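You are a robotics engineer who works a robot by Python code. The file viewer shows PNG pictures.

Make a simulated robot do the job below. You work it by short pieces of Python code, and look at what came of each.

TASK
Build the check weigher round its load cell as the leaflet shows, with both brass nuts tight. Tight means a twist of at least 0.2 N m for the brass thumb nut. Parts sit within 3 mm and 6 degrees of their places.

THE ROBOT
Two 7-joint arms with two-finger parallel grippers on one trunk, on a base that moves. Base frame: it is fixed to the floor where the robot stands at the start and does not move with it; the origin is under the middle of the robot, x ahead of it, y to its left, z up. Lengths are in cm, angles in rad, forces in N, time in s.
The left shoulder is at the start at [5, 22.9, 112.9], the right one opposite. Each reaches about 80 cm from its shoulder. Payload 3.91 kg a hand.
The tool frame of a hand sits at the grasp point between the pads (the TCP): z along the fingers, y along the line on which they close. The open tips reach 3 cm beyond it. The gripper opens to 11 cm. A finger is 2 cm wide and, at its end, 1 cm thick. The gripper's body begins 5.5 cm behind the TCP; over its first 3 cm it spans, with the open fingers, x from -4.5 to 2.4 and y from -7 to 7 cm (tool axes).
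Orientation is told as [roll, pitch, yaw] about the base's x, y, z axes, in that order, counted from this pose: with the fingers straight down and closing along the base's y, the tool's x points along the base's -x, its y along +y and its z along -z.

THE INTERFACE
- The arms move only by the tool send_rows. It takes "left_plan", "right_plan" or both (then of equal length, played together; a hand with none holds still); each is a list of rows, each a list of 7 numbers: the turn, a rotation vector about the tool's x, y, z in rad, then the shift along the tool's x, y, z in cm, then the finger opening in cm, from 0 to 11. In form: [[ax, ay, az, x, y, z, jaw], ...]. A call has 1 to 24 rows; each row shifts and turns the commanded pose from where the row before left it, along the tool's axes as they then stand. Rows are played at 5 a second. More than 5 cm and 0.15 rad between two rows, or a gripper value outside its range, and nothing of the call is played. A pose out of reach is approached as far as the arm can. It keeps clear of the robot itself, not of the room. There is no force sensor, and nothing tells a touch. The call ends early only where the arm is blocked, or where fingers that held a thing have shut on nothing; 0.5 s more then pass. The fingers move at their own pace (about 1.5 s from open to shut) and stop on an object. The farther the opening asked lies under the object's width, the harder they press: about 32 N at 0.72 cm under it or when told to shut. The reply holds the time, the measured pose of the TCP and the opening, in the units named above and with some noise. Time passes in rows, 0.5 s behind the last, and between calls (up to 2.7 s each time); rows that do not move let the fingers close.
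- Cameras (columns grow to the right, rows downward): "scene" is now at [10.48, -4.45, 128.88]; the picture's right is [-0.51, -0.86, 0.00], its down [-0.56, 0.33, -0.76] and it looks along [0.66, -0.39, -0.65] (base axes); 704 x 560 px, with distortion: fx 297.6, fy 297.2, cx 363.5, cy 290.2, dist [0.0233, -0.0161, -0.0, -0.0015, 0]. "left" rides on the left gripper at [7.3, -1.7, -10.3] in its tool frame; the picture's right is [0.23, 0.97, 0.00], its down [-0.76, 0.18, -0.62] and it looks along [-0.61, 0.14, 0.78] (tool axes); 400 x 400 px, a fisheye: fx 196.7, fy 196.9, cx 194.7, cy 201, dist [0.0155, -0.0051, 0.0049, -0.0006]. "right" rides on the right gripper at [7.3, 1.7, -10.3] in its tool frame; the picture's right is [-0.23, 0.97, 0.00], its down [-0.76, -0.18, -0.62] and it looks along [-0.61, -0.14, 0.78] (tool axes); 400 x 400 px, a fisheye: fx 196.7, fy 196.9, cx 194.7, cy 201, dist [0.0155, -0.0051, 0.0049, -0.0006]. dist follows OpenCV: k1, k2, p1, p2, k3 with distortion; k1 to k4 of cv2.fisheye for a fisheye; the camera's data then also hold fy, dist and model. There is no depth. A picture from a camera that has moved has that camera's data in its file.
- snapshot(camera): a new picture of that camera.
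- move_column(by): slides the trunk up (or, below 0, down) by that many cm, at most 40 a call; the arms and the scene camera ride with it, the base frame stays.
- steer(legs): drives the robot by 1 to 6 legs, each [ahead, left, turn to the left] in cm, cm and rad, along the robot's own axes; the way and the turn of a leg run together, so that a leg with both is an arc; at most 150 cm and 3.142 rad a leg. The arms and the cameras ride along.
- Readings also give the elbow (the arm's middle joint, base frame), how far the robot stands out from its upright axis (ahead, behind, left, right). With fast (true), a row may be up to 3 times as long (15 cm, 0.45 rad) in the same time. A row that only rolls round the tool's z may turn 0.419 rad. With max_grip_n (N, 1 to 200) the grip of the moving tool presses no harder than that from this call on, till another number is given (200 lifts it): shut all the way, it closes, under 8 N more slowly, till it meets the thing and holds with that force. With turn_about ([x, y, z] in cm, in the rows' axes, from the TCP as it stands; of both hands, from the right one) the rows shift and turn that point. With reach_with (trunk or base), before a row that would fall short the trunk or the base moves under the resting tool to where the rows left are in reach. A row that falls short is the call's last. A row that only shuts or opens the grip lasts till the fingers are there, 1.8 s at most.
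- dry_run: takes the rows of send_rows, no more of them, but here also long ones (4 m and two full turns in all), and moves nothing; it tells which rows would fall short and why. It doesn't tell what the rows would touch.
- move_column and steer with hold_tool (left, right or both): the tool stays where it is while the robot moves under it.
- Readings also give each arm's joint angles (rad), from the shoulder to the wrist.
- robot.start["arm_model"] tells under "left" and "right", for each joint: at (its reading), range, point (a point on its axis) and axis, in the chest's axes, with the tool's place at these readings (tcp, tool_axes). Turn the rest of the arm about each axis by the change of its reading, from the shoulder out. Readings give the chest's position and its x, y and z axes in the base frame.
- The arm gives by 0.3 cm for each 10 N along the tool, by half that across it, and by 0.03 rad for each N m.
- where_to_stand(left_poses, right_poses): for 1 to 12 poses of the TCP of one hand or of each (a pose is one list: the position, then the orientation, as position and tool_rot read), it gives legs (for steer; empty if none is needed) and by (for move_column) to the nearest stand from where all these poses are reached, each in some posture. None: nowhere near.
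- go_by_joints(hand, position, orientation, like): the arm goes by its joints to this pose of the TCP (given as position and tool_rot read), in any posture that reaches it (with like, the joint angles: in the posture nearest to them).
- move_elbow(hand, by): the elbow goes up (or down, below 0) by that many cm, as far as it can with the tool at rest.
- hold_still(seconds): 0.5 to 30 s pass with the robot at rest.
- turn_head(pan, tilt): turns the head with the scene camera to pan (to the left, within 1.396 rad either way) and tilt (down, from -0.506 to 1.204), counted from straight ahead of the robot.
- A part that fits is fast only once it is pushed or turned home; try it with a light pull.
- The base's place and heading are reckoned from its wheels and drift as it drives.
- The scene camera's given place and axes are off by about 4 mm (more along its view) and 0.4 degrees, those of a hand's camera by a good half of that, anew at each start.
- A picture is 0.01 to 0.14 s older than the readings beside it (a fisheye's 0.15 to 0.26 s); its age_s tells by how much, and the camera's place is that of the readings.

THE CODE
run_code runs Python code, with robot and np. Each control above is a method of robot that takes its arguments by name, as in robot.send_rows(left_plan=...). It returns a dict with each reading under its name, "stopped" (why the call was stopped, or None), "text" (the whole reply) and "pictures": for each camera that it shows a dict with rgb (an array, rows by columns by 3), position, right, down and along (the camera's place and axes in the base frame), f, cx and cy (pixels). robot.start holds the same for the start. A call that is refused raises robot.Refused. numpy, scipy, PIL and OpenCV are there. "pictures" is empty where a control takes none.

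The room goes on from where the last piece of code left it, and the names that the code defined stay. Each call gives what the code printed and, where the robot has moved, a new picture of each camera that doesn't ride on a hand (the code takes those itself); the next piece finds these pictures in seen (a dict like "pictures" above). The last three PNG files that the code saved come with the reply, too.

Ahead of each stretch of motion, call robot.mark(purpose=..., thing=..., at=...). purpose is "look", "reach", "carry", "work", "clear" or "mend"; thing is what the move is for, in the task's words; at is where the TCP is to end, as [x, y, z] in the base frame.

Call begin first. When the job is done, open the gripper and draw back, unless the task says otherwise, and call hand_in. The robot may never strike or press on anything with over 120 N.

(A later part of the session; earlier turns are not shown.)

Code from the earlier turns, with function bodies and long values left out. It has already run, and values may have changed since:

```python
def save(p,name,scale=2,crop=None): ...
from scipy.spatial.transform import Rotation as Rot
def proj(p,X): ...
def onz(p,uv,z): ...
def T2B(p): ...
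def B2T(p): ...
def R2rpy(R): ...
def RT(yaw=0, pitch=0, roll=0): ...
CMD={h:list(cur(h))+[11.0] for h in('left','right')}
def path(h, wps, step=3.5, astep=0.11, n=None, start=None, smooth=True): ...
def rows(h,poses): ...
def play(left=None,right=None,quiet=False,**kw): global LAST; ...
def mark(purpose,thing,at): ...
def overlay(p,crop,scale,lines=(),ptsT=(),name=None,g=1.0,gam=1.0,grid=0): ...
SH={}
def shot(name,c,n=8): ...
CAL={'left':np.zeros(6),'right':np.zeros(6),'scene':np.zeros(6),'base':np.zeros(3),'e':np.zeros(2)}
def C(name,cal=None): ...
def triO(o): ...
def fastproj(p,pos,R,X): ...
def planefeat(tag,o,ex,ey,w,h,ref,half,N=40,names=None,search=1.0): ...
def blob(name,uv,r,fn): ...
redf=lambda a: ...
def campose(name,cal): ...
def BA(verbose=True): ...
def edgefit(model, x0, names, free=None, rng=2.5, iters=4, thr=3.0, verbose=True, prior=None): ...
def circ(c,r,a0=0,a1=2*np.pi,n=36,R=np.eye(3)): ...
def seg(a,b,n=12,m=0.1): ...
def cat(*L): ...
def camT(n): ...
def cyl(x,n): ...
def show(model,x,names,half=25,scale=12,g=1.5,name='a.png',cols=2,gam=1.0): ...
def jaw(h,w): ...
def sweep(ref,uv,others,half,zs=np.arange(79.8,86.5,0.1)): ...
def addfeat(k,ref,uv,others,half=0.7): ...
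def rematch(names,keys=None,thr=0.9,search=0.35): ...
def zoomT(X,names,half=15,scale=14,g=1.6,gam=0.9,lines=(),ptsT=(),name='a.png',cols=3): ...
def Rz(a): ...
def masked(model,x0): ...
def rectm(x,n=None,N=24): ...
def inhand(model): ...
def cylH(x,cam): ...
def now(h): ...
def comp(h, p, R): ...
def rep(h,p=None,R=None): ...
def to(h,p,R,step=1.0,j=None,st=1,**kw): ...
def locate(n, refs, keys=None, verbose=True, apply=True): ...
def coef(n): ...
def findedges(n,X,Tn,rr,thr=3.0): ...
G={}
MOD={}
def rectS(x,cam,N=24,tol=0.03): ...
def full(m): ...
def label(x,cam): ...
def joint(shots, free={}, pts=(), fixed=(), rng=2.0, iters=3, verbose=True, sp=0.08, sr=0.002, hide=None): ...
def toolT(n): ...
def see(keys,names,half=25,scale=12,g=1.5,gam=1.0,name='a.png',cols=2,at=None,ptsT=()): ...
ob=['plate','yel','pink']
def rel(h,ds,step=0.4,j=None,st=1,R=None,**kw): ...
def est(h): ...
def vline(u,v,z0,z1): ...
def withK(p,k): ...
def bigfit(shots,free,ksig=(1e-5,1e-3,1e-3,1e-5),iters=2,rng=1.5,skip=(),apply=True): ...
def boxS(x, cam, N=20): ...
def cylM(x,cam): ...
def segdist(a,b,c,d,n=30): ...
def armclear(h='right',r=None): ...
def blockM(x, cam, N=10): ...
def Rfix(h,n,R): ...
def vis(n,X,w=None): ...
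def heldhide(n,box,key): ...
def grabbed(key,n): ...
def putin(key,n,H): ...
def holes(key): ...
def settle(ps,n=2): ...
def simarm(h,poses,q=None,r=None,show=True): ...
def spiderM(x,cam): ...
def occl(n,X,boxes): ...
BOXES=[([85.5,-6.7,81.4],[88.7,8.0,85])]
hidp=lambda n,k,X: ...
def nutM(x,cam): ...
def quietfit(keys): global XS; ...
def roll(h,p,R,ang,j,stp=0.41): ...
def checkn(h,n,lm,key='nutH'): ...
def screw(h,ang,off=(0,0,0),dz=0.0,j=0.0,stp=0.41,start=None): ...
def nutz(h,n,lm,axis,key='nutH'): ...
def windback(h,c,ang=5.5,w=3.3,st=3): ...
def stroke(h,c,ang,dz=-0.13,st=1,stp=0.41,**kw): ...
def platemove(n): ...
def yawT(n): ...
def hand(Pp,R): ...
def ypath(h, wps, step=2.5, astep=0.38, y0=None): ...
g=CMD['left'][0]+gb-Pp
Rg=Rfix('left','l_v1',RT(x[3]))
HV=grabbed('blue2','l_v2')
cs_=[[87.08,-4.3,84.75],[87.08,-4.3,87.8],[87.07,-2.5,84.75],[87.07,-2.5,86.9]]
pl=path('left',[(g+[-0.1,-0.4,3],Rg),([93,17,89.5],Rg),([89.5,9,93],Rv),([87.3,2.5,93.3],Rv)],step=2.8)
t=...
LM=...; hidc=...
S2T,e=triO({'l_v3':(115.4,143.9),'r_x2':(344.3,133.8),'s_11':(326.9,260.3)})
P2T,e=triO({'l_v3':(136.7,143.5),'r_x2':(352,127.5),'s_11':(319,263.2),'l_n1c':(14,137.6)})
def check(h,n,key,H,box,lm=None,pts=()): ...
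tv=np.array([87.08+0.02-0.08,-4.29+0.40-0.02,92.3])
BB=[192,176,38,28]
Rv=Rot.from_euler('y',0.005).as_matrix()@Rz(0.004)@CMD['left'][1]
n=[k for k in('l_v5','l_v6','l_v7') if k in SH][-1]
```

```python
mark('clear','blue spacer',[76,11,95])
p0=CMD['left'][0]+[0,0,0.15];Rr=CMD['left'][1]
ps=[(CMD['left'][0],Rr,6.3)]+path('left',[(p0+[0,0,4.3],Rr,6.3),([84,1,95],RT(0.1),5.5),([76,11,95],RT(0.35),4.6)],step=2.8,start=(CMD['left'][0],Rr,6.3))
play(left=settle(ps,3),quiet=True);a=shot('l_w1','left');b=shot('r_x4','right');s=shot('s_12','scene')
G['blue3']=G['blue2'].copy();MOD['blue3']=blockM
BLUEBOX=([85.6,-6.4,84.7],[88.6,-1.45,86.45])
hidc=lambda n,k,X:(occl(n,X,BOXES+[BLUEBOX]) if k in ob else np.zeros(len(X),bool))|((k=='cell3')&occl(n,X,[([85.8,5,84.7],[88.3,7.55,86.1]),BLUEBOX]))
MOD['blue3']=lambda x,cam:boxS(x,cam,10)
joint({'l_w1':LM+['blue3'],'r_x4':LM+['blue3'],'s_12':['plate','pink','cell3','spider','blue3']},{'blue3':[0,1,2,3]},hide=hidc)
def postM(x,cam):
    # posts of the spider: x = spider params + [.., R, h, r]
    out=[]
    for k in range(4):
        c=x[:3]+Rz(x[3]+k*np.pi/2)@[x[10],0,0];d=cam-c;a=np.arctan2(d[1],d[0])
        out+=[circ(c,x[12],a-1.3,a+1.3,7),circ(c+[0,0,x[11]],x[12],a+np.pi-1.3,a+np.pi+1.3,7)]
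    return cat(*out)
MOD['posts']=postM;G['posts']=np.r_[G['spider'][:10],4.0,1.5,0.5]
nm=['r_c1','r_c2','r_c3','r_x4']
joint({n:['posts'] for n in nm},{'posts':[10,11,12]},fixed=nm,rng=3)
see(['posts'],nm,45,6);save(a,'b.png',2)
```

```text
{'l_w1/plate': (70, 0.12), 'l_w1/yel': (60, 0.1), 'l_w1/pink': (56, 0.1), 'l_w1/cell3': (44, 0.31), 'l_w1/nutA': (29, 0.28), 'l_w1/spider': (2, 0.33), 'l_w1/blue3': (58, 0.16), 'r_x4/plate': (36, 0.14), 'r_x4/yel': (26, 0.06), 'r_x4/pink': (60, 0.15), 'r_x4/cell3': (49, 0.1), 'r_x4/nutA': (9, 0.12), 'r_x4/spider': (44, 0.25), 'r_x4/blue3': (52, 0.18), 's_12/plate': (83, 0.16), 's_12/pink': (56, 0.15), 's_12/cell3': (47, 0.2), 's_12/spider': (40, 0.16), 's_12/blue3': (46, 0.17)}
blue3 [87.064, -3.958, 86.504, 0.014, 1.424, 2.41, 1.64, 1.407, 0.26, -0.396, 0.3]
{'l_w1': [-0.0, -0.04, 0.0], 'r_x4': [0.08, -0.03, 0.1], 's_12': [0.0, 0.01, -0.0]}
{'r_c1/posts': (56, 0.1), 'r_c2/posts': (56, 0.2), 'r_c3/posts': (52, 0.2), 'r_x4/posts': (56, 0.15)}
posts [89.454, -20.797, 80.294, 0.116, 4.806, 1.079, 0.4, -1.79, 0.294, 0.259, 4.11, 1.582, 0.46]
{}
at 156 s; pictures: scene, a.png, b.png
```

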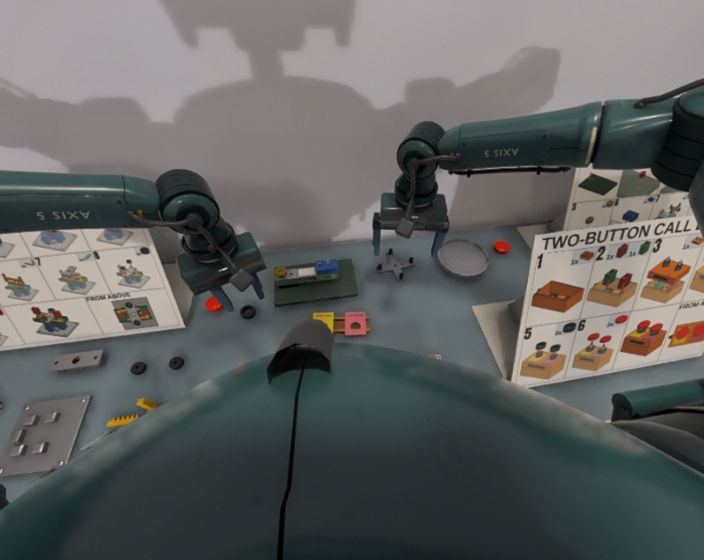

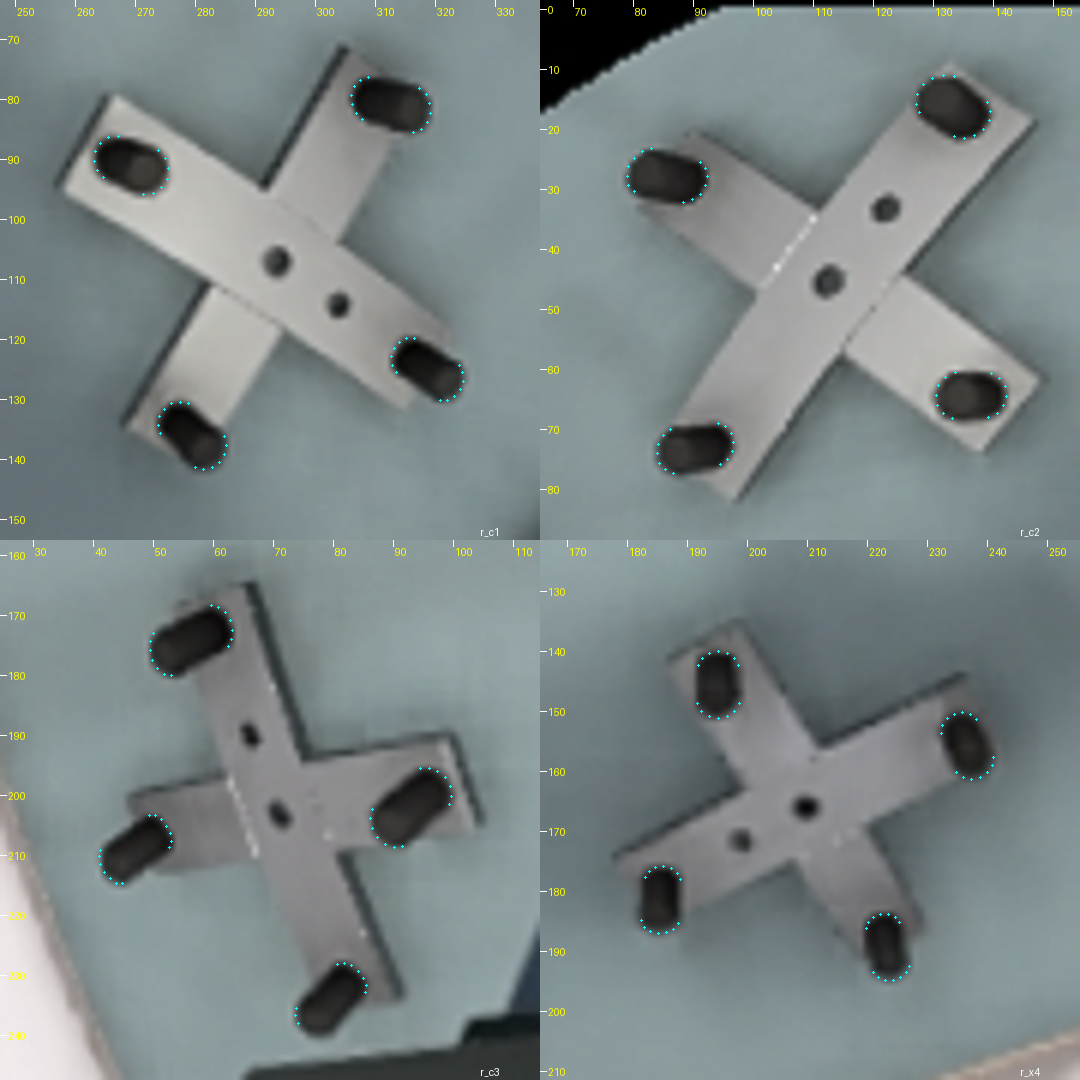

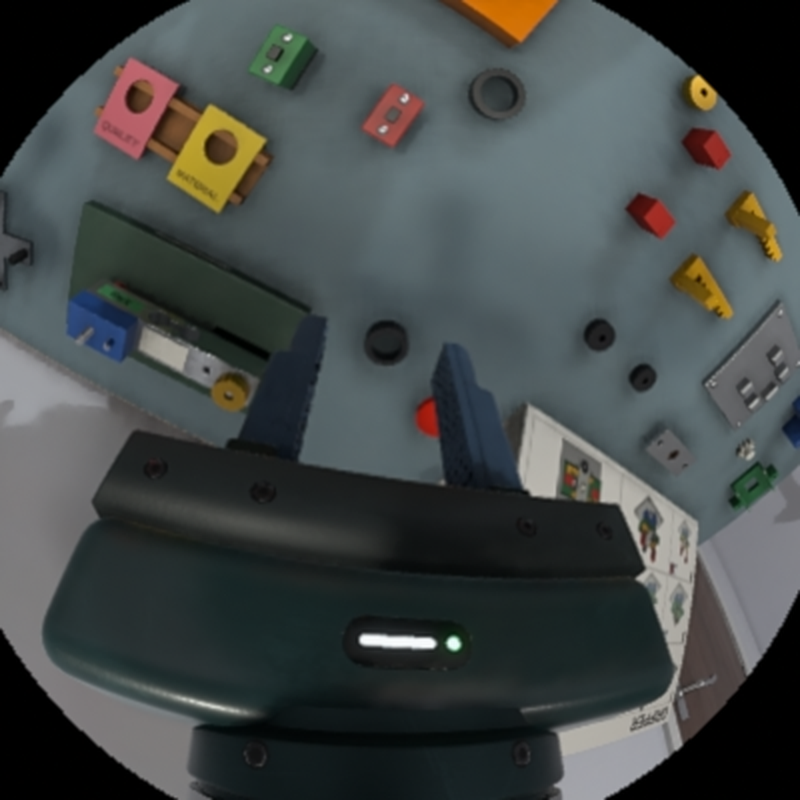

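```python
x=G['spider'];gs=np.r_[x[:2],83.6];Rs=RT(x[3])
pr=path('right',[([87.5,-20.7,91.5],RT(0.05),11),(gs+[0,0,2.6],Rs,11)],step=2.4);simarm('right',pr+[(gs,Rs,11)])
t=robot.dry_run(right_plan=rows('right',pr+[(gs,Rs,11)]))['text'];print(t)
if 'every row' in t:
    mark('reach','spider',gs)
    play(right=settle(pr,3));est('right');print(armclear());a=shot('r_y1','right')
    joint({'r_y1':LM+['blue3','posts']},hide=hidc)
    Pp,R=toolT('r_y1');print(Pp,Pp-CMD['right'][0],R2rpy(R).tolist())
    see(LM+['blue3','posts'],['r_y1'],190,3,g=1.3,at=gs)
```

```text
q [ 1.36  0.35 -1.92  1.01 -1.52  1.11 -2.58] maxerr 0.0 min clear [10.3  7.4]
every row is in reach
right at [ 89.47 -20.77  86.12] err [ 0.02  0.02 -0.08] rerr [-0.002, 0.003, 0.002] w 10.94 elbow [ 67.44 -37.17 117.25] q [1.407, 0.38, -1.906, 1.08, -1.52, 1.154, -2.55] chest [ 33.44  -4.31 122.83]
right cam [ 89.47 -20.69  86.09] tcp [ 89.47 -20.77  86.12] fk [ 89.34 -20.69  86.22] cmd [ 89.45 -20.8   86.2 ] mean-cmd [-0.03  0.08 -0.06] rerr [-0.0024, 0.0015, 0.0056] w 10.94
[np.float64(11.7), np.float64(8.8)]
{'r_y1/plate': (52, 0.22), 'r_y1/cell3': (22, 0.22), 'r_y1/spider': (50, 0.31), 'r_y1/blue3': (33, 0.21), 'r_y1/posts': (55, 0.16)}
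{'r_y1': [0.0, -0.1, -0.02]}
[ 89.46 -20.78  86.06] [ 0.01  0.02 -0.14] [0.0005557453701233936, 0.002255320299449748, 0.11959112339004604]
at 157 s; pictures: scene, a.png
```

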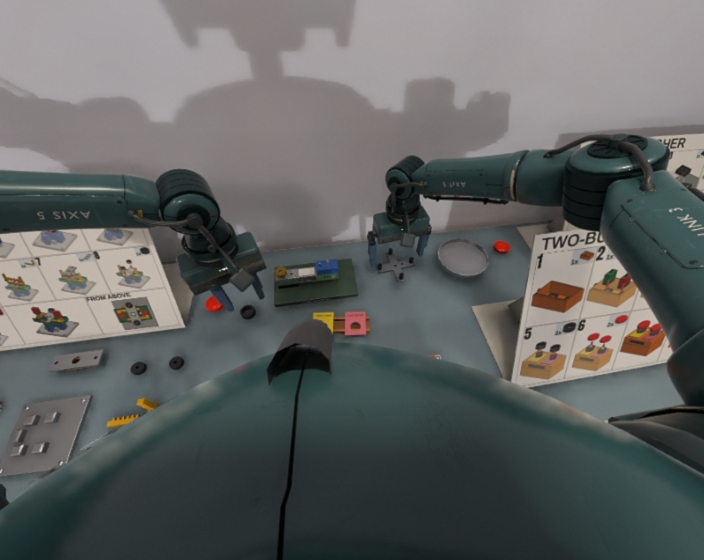

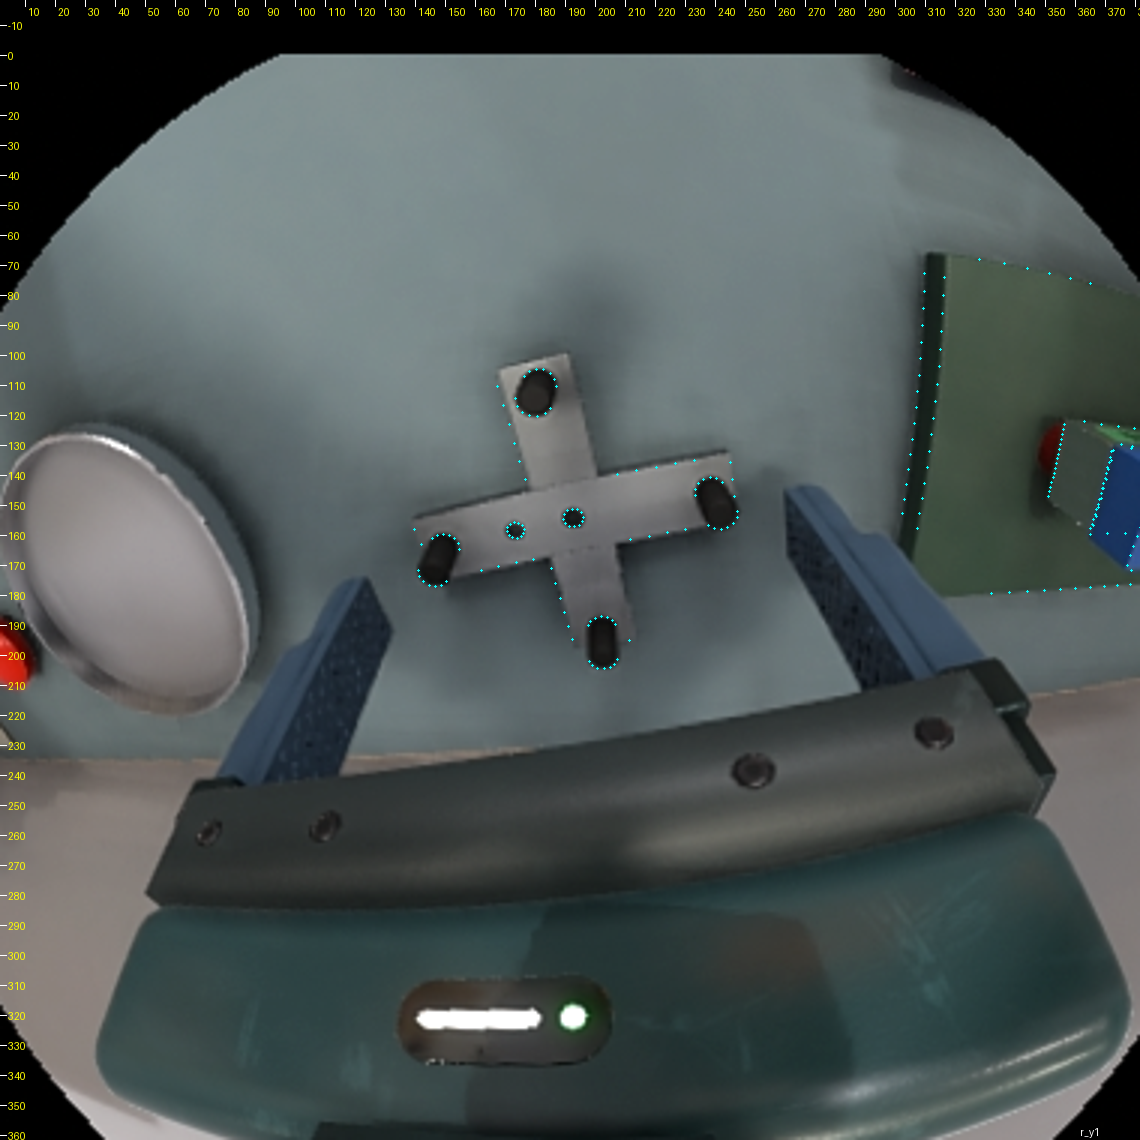

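```python
g=CMD['right'][0]+gs-Pp;Rg=CMD['right'][1]
play(right=path('right',[(g,Rg,10.6)],step=1.0)+[(g,Rg,0.0)]*3,max_grip_n=16);est('right');print(armclear())
def spAll(x,cam):
    # x[13],x[14]: tilts about u and v
    Tm=Rot.from_rotvec([x[13],x[14],0]).as_matrix();c2=(cam-x[:3])@Tm+x[:3]
    X,T,m=spiderM(x,c2);Y,U=postM(x,c2)
    return (np.vstack([X,Y])-x[:3])@Tm.T+x[:3],np.vstack([T,U])@Tm.T,np.r_[m,np.ones(len(Y),bool)]
MOD['sp2']=spAll;G['sp2']=np.r_[G['posts'],0,0]
a=shot('r_y2','right');LM=ob+['cell3','nutA','blue3']
joint({'r_y2':LM+['sp2']},{'sp2':[0,1,3]},hide=hidc);HS=grabbed('sp2','r_y2');print(toolT('r_y2')[0],R2rpy(toolT('r_y2')[1]).tolist(),HS)
see(['sp2'],['r_y2'],80,6)
```

```text
right at [ 89.37 -20.82  83.71] err [-0.08 -0.   -0.03] rerr [-0.002, 0.003, 0.0] w 9.11 elbow [ 67.47 -36.18 115.65] q [1.358, 0.354, -1.909, 1.019, -1.529, 1.121, -2.573] chest [ 33.43  -4.31 122.83]
right cam [ 89.54 -20.77  83.73] tcp [ 89.37 -20.82  83.71] fk [ 89.32 -20.77  83.81] cmd [ 89.45 -20.82  83.74] mean-cmd [-0.03  0.03  0.01] rerr [-0.0007, 0.0007, 0.0044] w 9.11
[np.float64(10.3), np.float64(7.4)]
{'r_y2/plate': (49, 0.16), 'r_y2/cell3': (19, 0.26), 'r_y2/blue3': (10, 0.23), 'r_y2/sp2': (100, 0.24)}
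sp2 [89.46, -20.851, 80.294, 0.119, 4.806, 1.079, 0.4, -1.79, 0.294, 0.259, 4.11, 1.582, 0.46, 0.0, 0.0]
{'r_y2': [0.01, -0.14, 0.01]}
[ 89.51 -20.87  83.71] [0.002845330998036577, 0.004231023555380409, 0.12142529403717624] (array([0.04, 0.01, 3.42]), np.float64(-0.0019900271793981544))
at 160 s; pictures: scene, a.png
```

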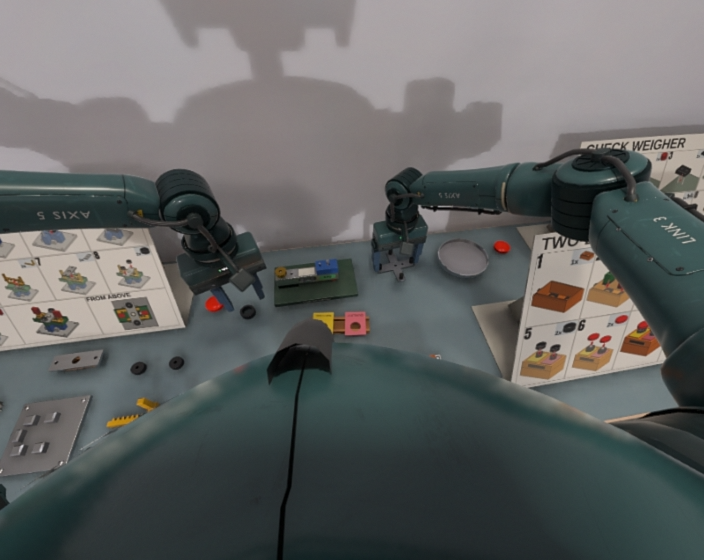

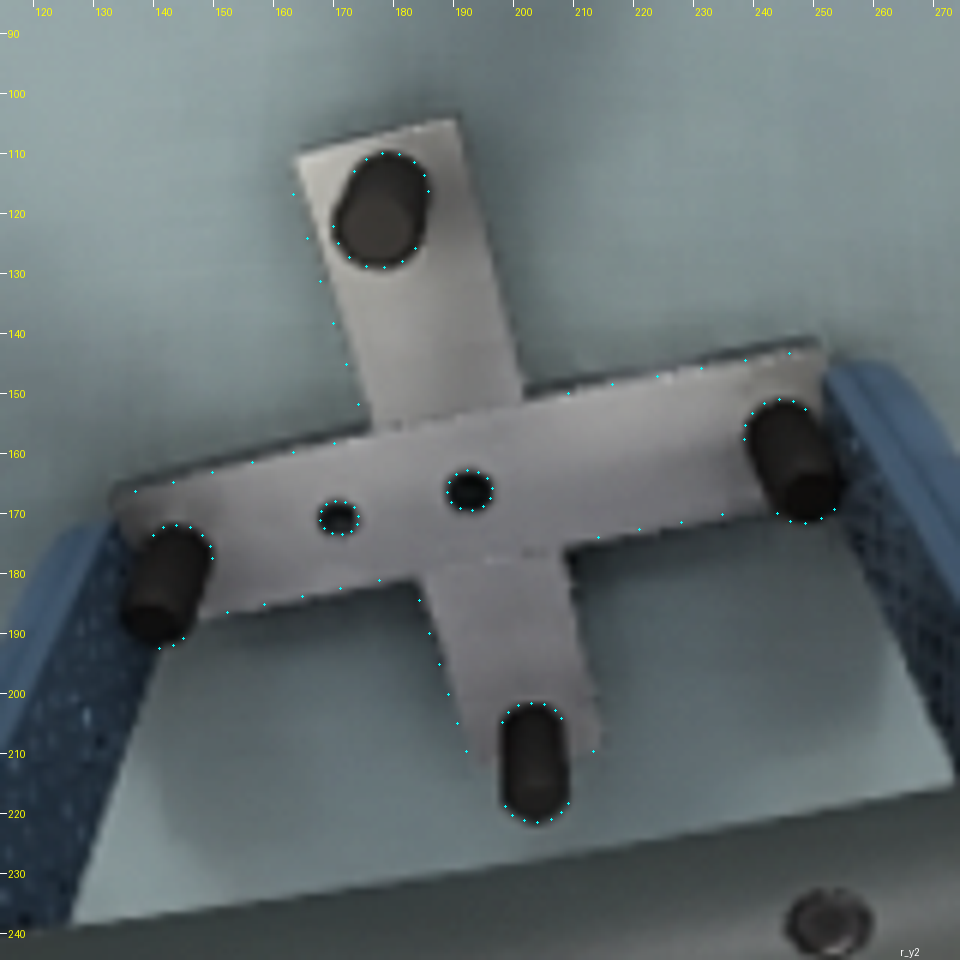

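```python
ts=np.array([87.07,-4.33,92.6]);y0=R2rpy(Rg)[2]
pr=ypath('right',[(g+[-0.2,0,4],y0-0.1,0),([87.5,-19,92.5],y0-0.7,0),([86.5,-11,93.8],-2.2,0),([87,-5,93.3],-2.95,0),(ts,-np.pi+0.006,0)],y0=y0,astep=.148,step=2.2);print(len(pr));simarm('right',pr)
t=robot.dry_run(right_plan=rows('right',pr[1::2]+[pr[-1],(ts-[0,0,2.4],pr[-1][1],0)]))['text'];print(t)
def holesS(): x=G['sp2'];return [x[:3],x[:3]+Rz(x[3])@[0,x[7],0]]
def hidS(n):
    def f(m,k,X):
        if m!=n or k=='sp2': return np.zeros(len(X),bool)
        Pp,R=toolT(n);o=(camT(n)-Pp)@R;d=(X-Pp)@R-o;h=np.zeros(len(X),bool)
        for z in(2,3.4,3.8):
            Y=o+d*((z-o[2])/d[:,2:]);a,b=abs(Y[:,0]),abs(Y[:,1]);h|=(np.minimum(a,b)<1.3)&(np.maximum(a,b)<5.0)
        return h
    return f
def checkS(n):
    shot(n,'right');joint({n:LM},hide=lambda m,k,X:hidS(n)(m,k,X)|hidc(m,k,X),verbose=False)
    putin('sp2',n,HS);joint({n:['sp2']},{'sp2':[0,1,3,14]},fixed=[n],verbose=False)
    Pp,R=toolT(n);print(n,'tool',Pp,np.round(R2rpy(R),3).tolist(),'tool-cmd',Pp-CMD['right'][0],'holes',holesS(),'tilt',round(G['sp2'][14],3),'inhand',grabbed('sp2',n))
if 'every row' in t:
    mark('carry','spider',ts-[0,0,2.3])
    play(right=settle(pr,3));est('right');checkS('r_y3')
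    b=shot('l_w2','left');CAL['@l_w2']=CAL['@l_w1']
    see(['sp2']+LM,['r_y3'],130,4,at=ts-[0,0,3]);see(['sp2'],['l_w2'],50,7,at=ts-[0,0,4],name='b.png')
```

```text
24
q [ 1.53  0.04 -1.93  1.04 -1.42  1.24  0.97] maxerr 0.0 min clear [11.5  8.5]
every row is in reach
right at [87.05 -4.19 92.54] err [-0.02  0.14 -0.06] rerr [-0.004, -0.002, 0.005] w 9.11 elbow [ 69.51 -26.64 121.3 ] q [1.546, 0.037, -1.957, 1.042, -1.393, 1.227, 0.967] chest [ 33.54  -4.26 122.83]
right cam [87.12 -4.37 92.54] tcp [87.05 -4.19 92.54] fk [87.04 -4.24 92.48] cmd [87.07 -4.33 92.6 ] mean-cmd [ 0.    0.06 -0.08] rerr [-0.0022, 0.0001, 0.0043] w 9.11
r_y3 tool [87.1  -4.29 92.53] [0.001, -0.0, -3.132] tool-cmd [ 0.03  0.04 -0.07] holes [array([87.13, -4.31, 89.12]), array([87.12, -2.52, 89.12])] tilt 0.003 inhand (array([0.03, 0.02, 3.42]), np.float64(-0.002794477113447158))
at 166 s; pictures: scene, a.png, b.png
```

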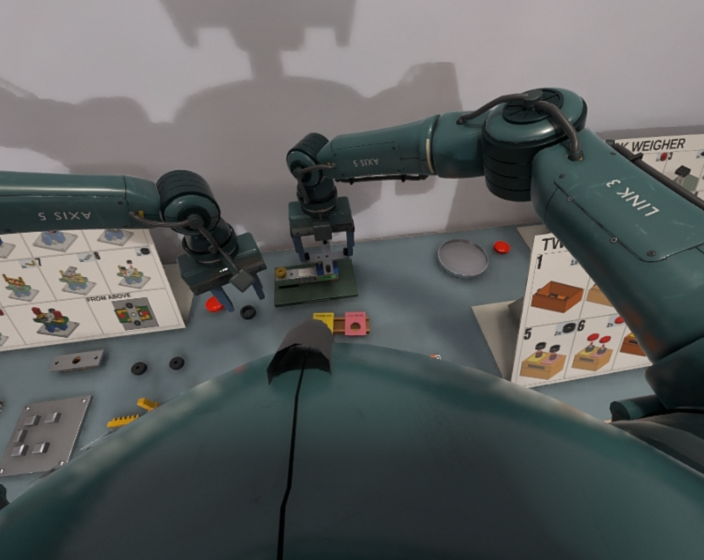

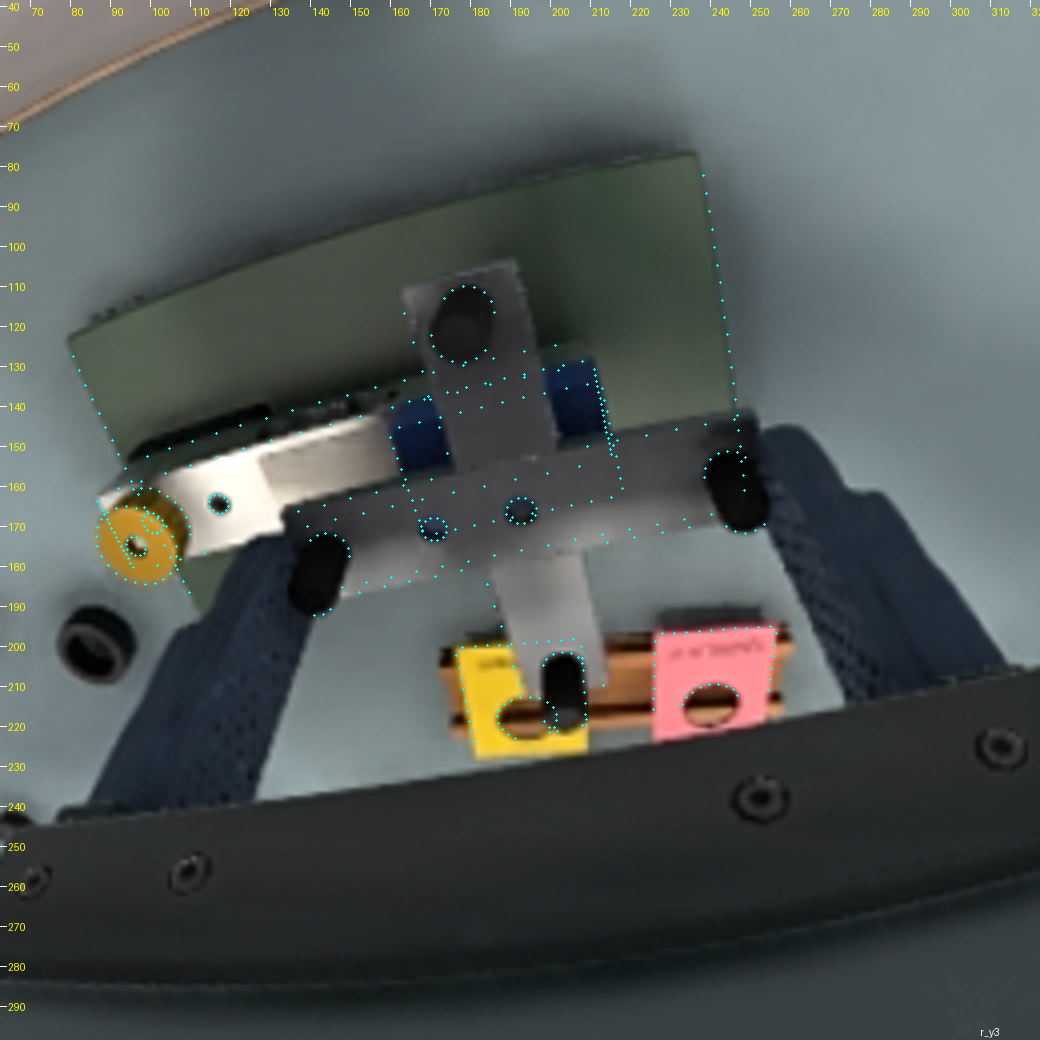

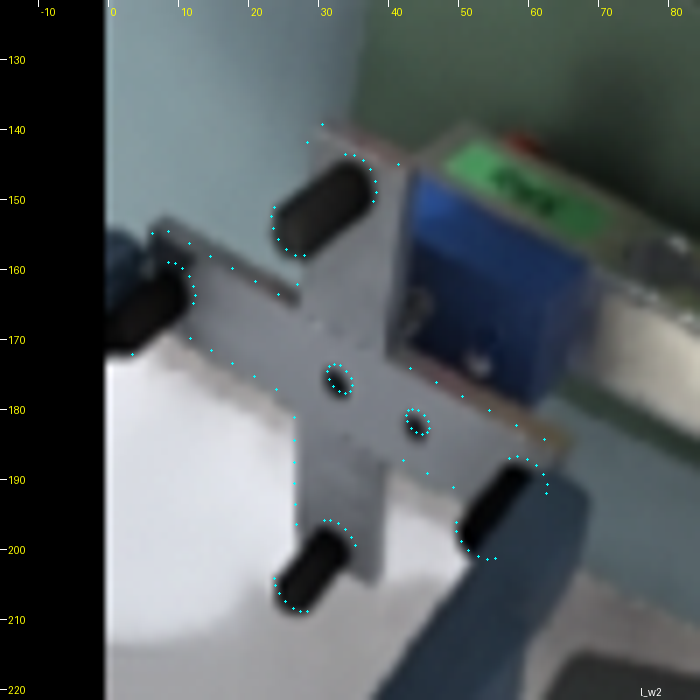

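```python
rel('right',[[-0.02,0,-0.5],[0,0,-0.75]],step=0.3,st=2);checkS('r_y4')
if toolT('r_y4')[0][2]-CMD['right'][0][2]<0.08 and abs(grabbed('sp2','r_y4')[0][0]-0.03)<0.06:
    rel('right',[[0,0,-1.1]],step=0.28,st=2);checkS('r_y5')
n=[k for k in('r_y4','r_y5') if k in SH][-1];b=shot('l_w2','left')
see(['sp2'],[n,'l_w2'],45,8,g=1.6,at=[87,-3.9,87])
```

```text
right cam [87.16 -4.29 91.21] tcp [87.1  -4.17 91.34] fk [86.99 -4.22 91.18] cmd [87.05 -4.33 91.35] mean-cmd [ 0.03  0.11 -0.11] rerr [-0.0039, -0.0002, 0.0016] w 9.11
r_y4 tool [87.09 -4.23 91.22] [0.004, -0.002, -3.132] tool-cmd [ 0.04  0.1  -0.13] holes [array([87.11, -4.26, 87.8 ]), array([87.1 , -2.47, 87.8 ])] tilt 0.006 inhand (array([0.03, 0.02, 3.42]), np.float64(-0.0037957583458791966))
right cam [87.13 -4.33 90.39] tcp [87.08 -4.17 90.36] fk [87.03 -4.24 90.34] cmd [87.05 -4.33 90.25] mean-cmd [0.03 0.08 0.11] rerr [-0.0027, -0.0022, 0.0031] w 9.11
r_y5 tool [87.07 -4.23 90.34] [0.003, 0.001, -3.132] tool-cmd [0.02 0.1  0.09] holes [array([87.1 , -4.26, 86.93]), array([87.09, -2.47, 86.93])] tilt 0.003 inhand (array([0.03, 0.03, 3.42]), np.float64(-0.0035528020567654472))
at 169 s; pictures: scene, a.png
```

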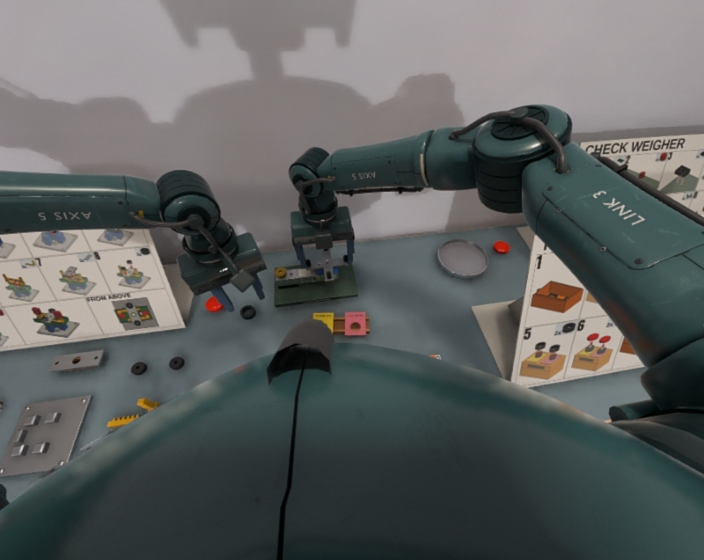

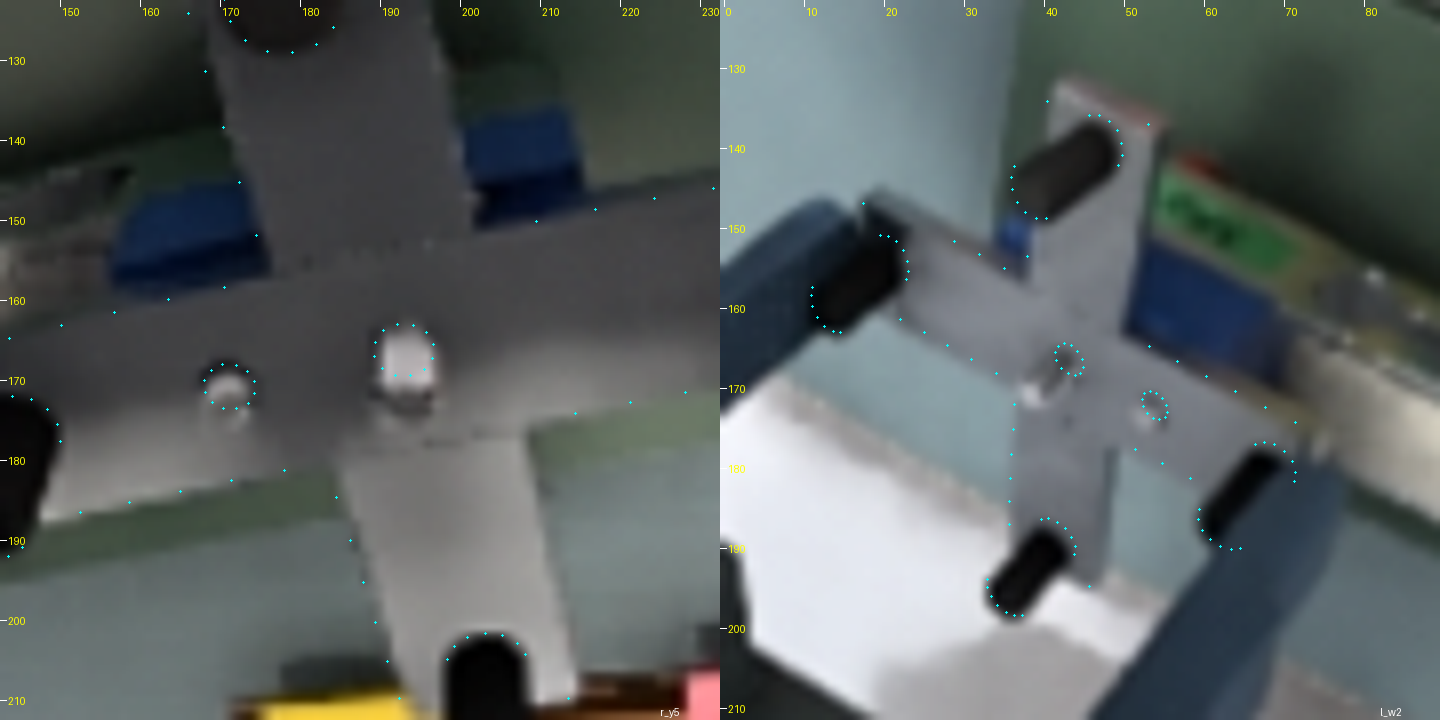

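```python
def panM(x,cam):
    d=cam-x[:3];a=np.arctan2(d[1],d[0]);return circ(x[:3],x[3],a+np.pi-1.35,a+np.pi+1.35,30)
MOD['pan']=panM;X=B2T(onz(C('s_12'),(463.5,258.3),81.5));G['pan']=np.r_[X,5.9]
nm=['r_y1','r_y2','r_c3','r_c1','s_12','l_0','s_start']
joint({n:['pan'] for n in nm},{'pan':'all'},fixed=nm,rng=4,iters=4)
see(['pan'],['r_y2','r_c3'],62,6,g=1.5);see(['pan'],['s_12','s_start'],30,12,g=1.5,name='b.png',at=G['pan'][:3])
X,e=triO({'l_w1':(351.8,46.2),'l_0':(308.2,51.8),'s_start':(209.6,356),'l_start':(198.7,165.6)});print(X,e)
MOD['nut2']=nutM;G['nut2']=np.r_[X,1.21,1.05,.283];nm=['l_w1','l_0','s_start','l_start']
joint({n:['nut2'] for n in nm},{'nut2':[0,1,2,3]},fixed=nm)
print('cube',triO({'l_w1':(354,74),'s_start':(196,347),'l_start':(202.5,180)}))
zoomT(X,nm,35,5,name='c.png',cols=4,g=1.3)
```

```text
{'r_y1/pan': (14, 0.4), 'r_y2/pan': (8, 0.42), 'r_c3/pan': (6, 0.74), 'r_c1/pan': (13, 0.36), 's_12/pan': (29, 0.29), 'l_0/pan': (13, 0.46), 's_start/pan': (24, 0.22)}
pan [87.616, -36.987, 82.462, 5.643]
{}
[52.24 20.29 81.15] [array([-1.6, -1.5]), array([ 0.2, -0.2]), array([0. , 0.2]), array([0.5, 1.1])]
{'l_w1/nut2': (4, 0.27), 'l_0/nut2': (43, 0.11), 's_start/nut2': (46, 0.17), 'l_start/nut2': (27, 0.58)}
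nut2 [52.316, 20.382, 81.172, 1.173, 1.05, 0.283]
{}
cube (array([54.98, 23.12, 81.53]), [array([-0.9, -1.2]), array([-0. , -0.2]), array([0.6, 0.5])])
at 169 s; pictures: a.png, b.png, c.png
```

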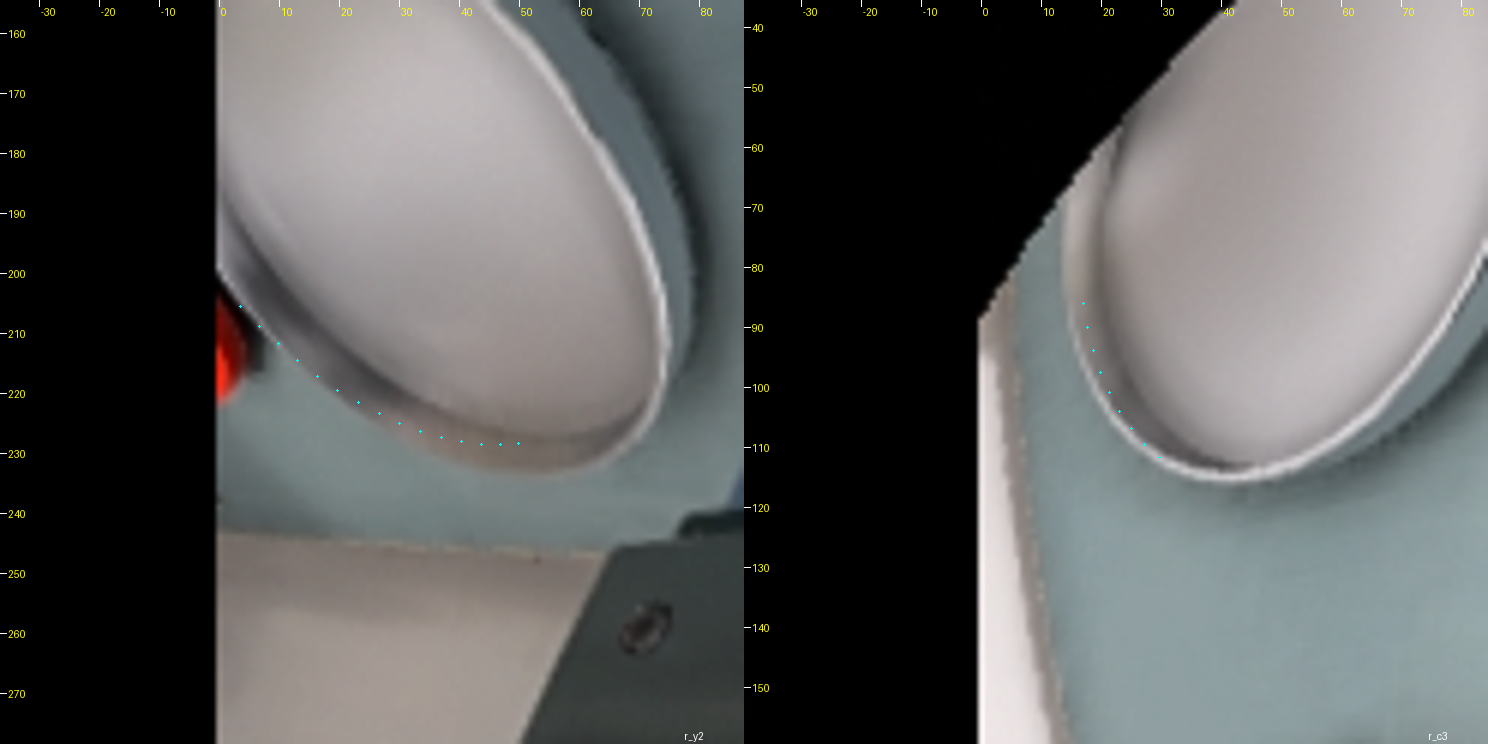

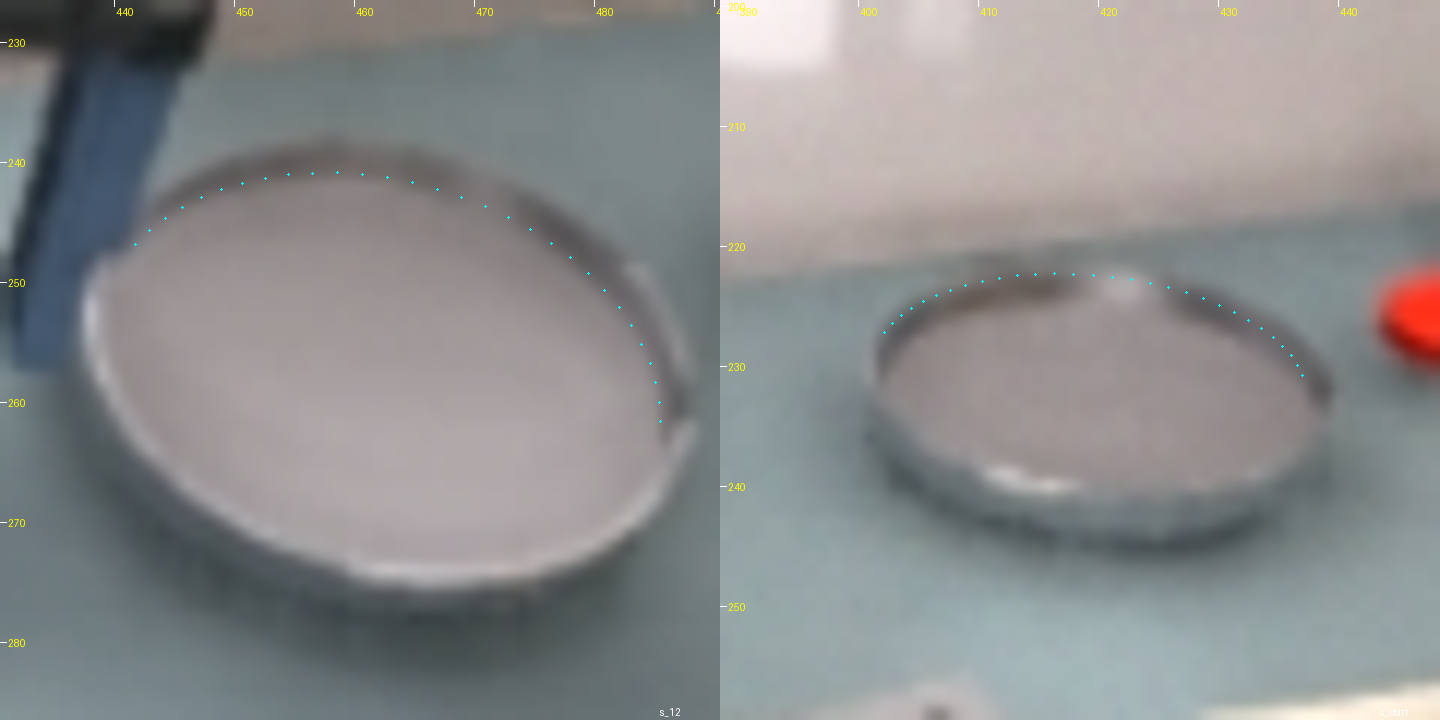

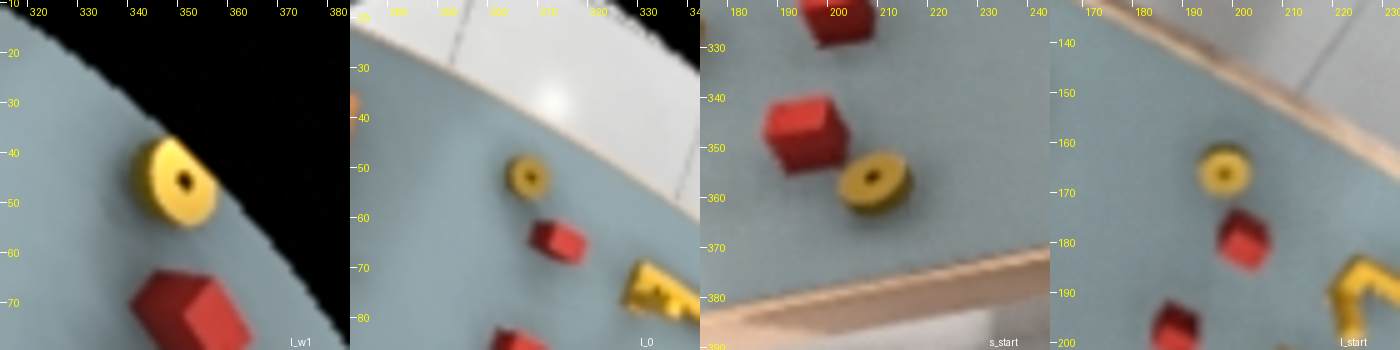

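```python
p0=CMD['right'][0];Rr=CMD['right'][1]
pr=[(p0+[0,0,0.1],Rr,0),(p0+[0,0,0.1],Rr,10.6)]+path('right',[(p0+[0,0,4],Rr,10.6),([86.5,-10,95.5],Rr,8),([86,-25,94],Rr,4)],step=2.8,start=(p0+[0,0,0.1],Rr,10.6))
gn=np.array([52.35,20.5,83.35])
pl=ypath('left',[([63,18.5,92],2.6,4.4),([56,20.2,88.5],3.6,4.2),(gn+[0,0,3.3],3.92,4.2)],y0=0.35,astep=.148);print(len(pl),len(pr));simarm('left',pl);simarm('right',pr)
t=robot.dry_run(left_plan=rows('left',pl[1::2]+[pl[-1],(gn,pl[-1][1],4)]))['text']+robot.dry_run(right_plan=rows('right',pr))['text'];print(t)
if t.count('every row')==2:
    mark('clear','spider',[86,-25,94])
    play(right=pr,quiet=True)
    mark('reach','brass thumb nut',gn)
    play(left=settle(pl,3));est('left');a=shot('l_m1','left');b=shot('r_z1','right');s=shot('s_13','scene')
    see(['nut2'],['l_m1'],195,2.4,g=1.2);save(b,'b.png',2.4)
```

```text
25 11
q [ 1.1   1.28 -2.02  2.51 -2.41  1.21  2.21] maxerr 0.49 min clear [35.4 25.2]
q [ 1.65  0.6  -2.02  1.43 -1.44  1.18  0.78] maxerr 0.0 min clear [16.7 13.3]
left hand would fall short: row 13 (row 13: joint 4 at its end (1 is at the shoulder); short by 0.7 cm and 0.052 rad; another posture of the arm reaches the last pose; with reach_with the robot looks for a place from which the rows are in reach)every row is in reach
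at 169 s; pictures: scene
```

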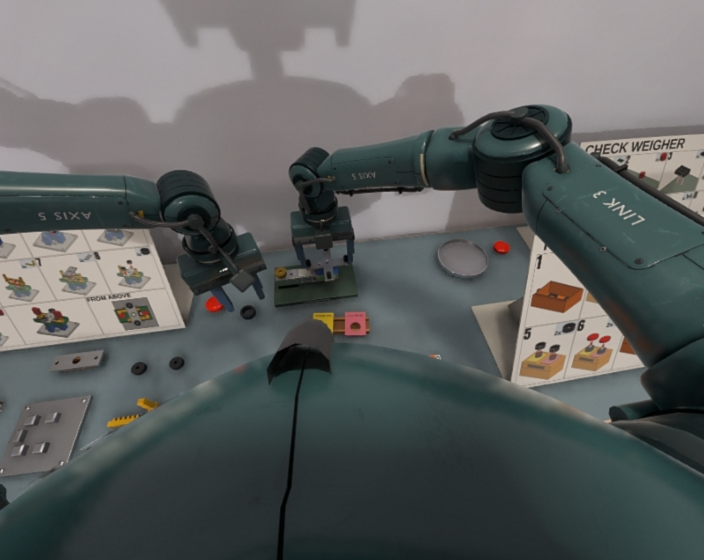

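```python
pl=ypath('left',[([64,15.5,91.5],2.6,4.4),([55.8,17.2,87.3],3.75,4.2),(gn+[0.1,-0.1,1.75],3.92,4.2)],y0=0.35,astep=.148,step=2.0);print(len(pl));simarm('left',pl)
t=robot.dry_run(left_plan=rows('left',pl[1:-8:2]+pl[-8:]+[(gn,pl[-1][1],4)]))['text'];print(t)
if t.count('every row')==1:
    mark('clear','spider',[86,-25,94])
    play(right=pr,quiet=True)
    mark('reach','brass thumb nut',gn)
    play(left=settle(pl[:-3],2));est('left');a=shot('l_m1','left');b=shot('r_z1','right');s=shot('s_13','scene')
    see(['nut2'],['l_m1'],195,2.4,g=1.2,at=CMD['left'][0]);save(b,'b.png',2.4)
```

```text
26
q [ 1.13  1.24 -2.1   2.49 -2.47  1.18  2.26] maxerr 0.0 min clear [35.3 25.2]
every row is in reach
left at [56.29 17.28 87.33] err [ 0.09  0.16 -0.18] rerr [-0.002, -0.001, -0.002] w 4.17 elbow [ 53.69  45.08 117.25] q [1.279, 1.084, -2.07, 2.461, -2.278, 1.237, 2.089] chest [ 33.54  -4.21 122.76]
left cam [56.1  17.29 87.21] tcp [56.29 17.28 87.33] fk [56.21 17.24 87.27] cmd [56.2  17.12 87.51] mean-cmd [-0.    0.15 -0.24] rerr [-0.0032, -0.0002, -0.0033] w 4.17
at 177 s; pictures: scene, a.png, b.png
```

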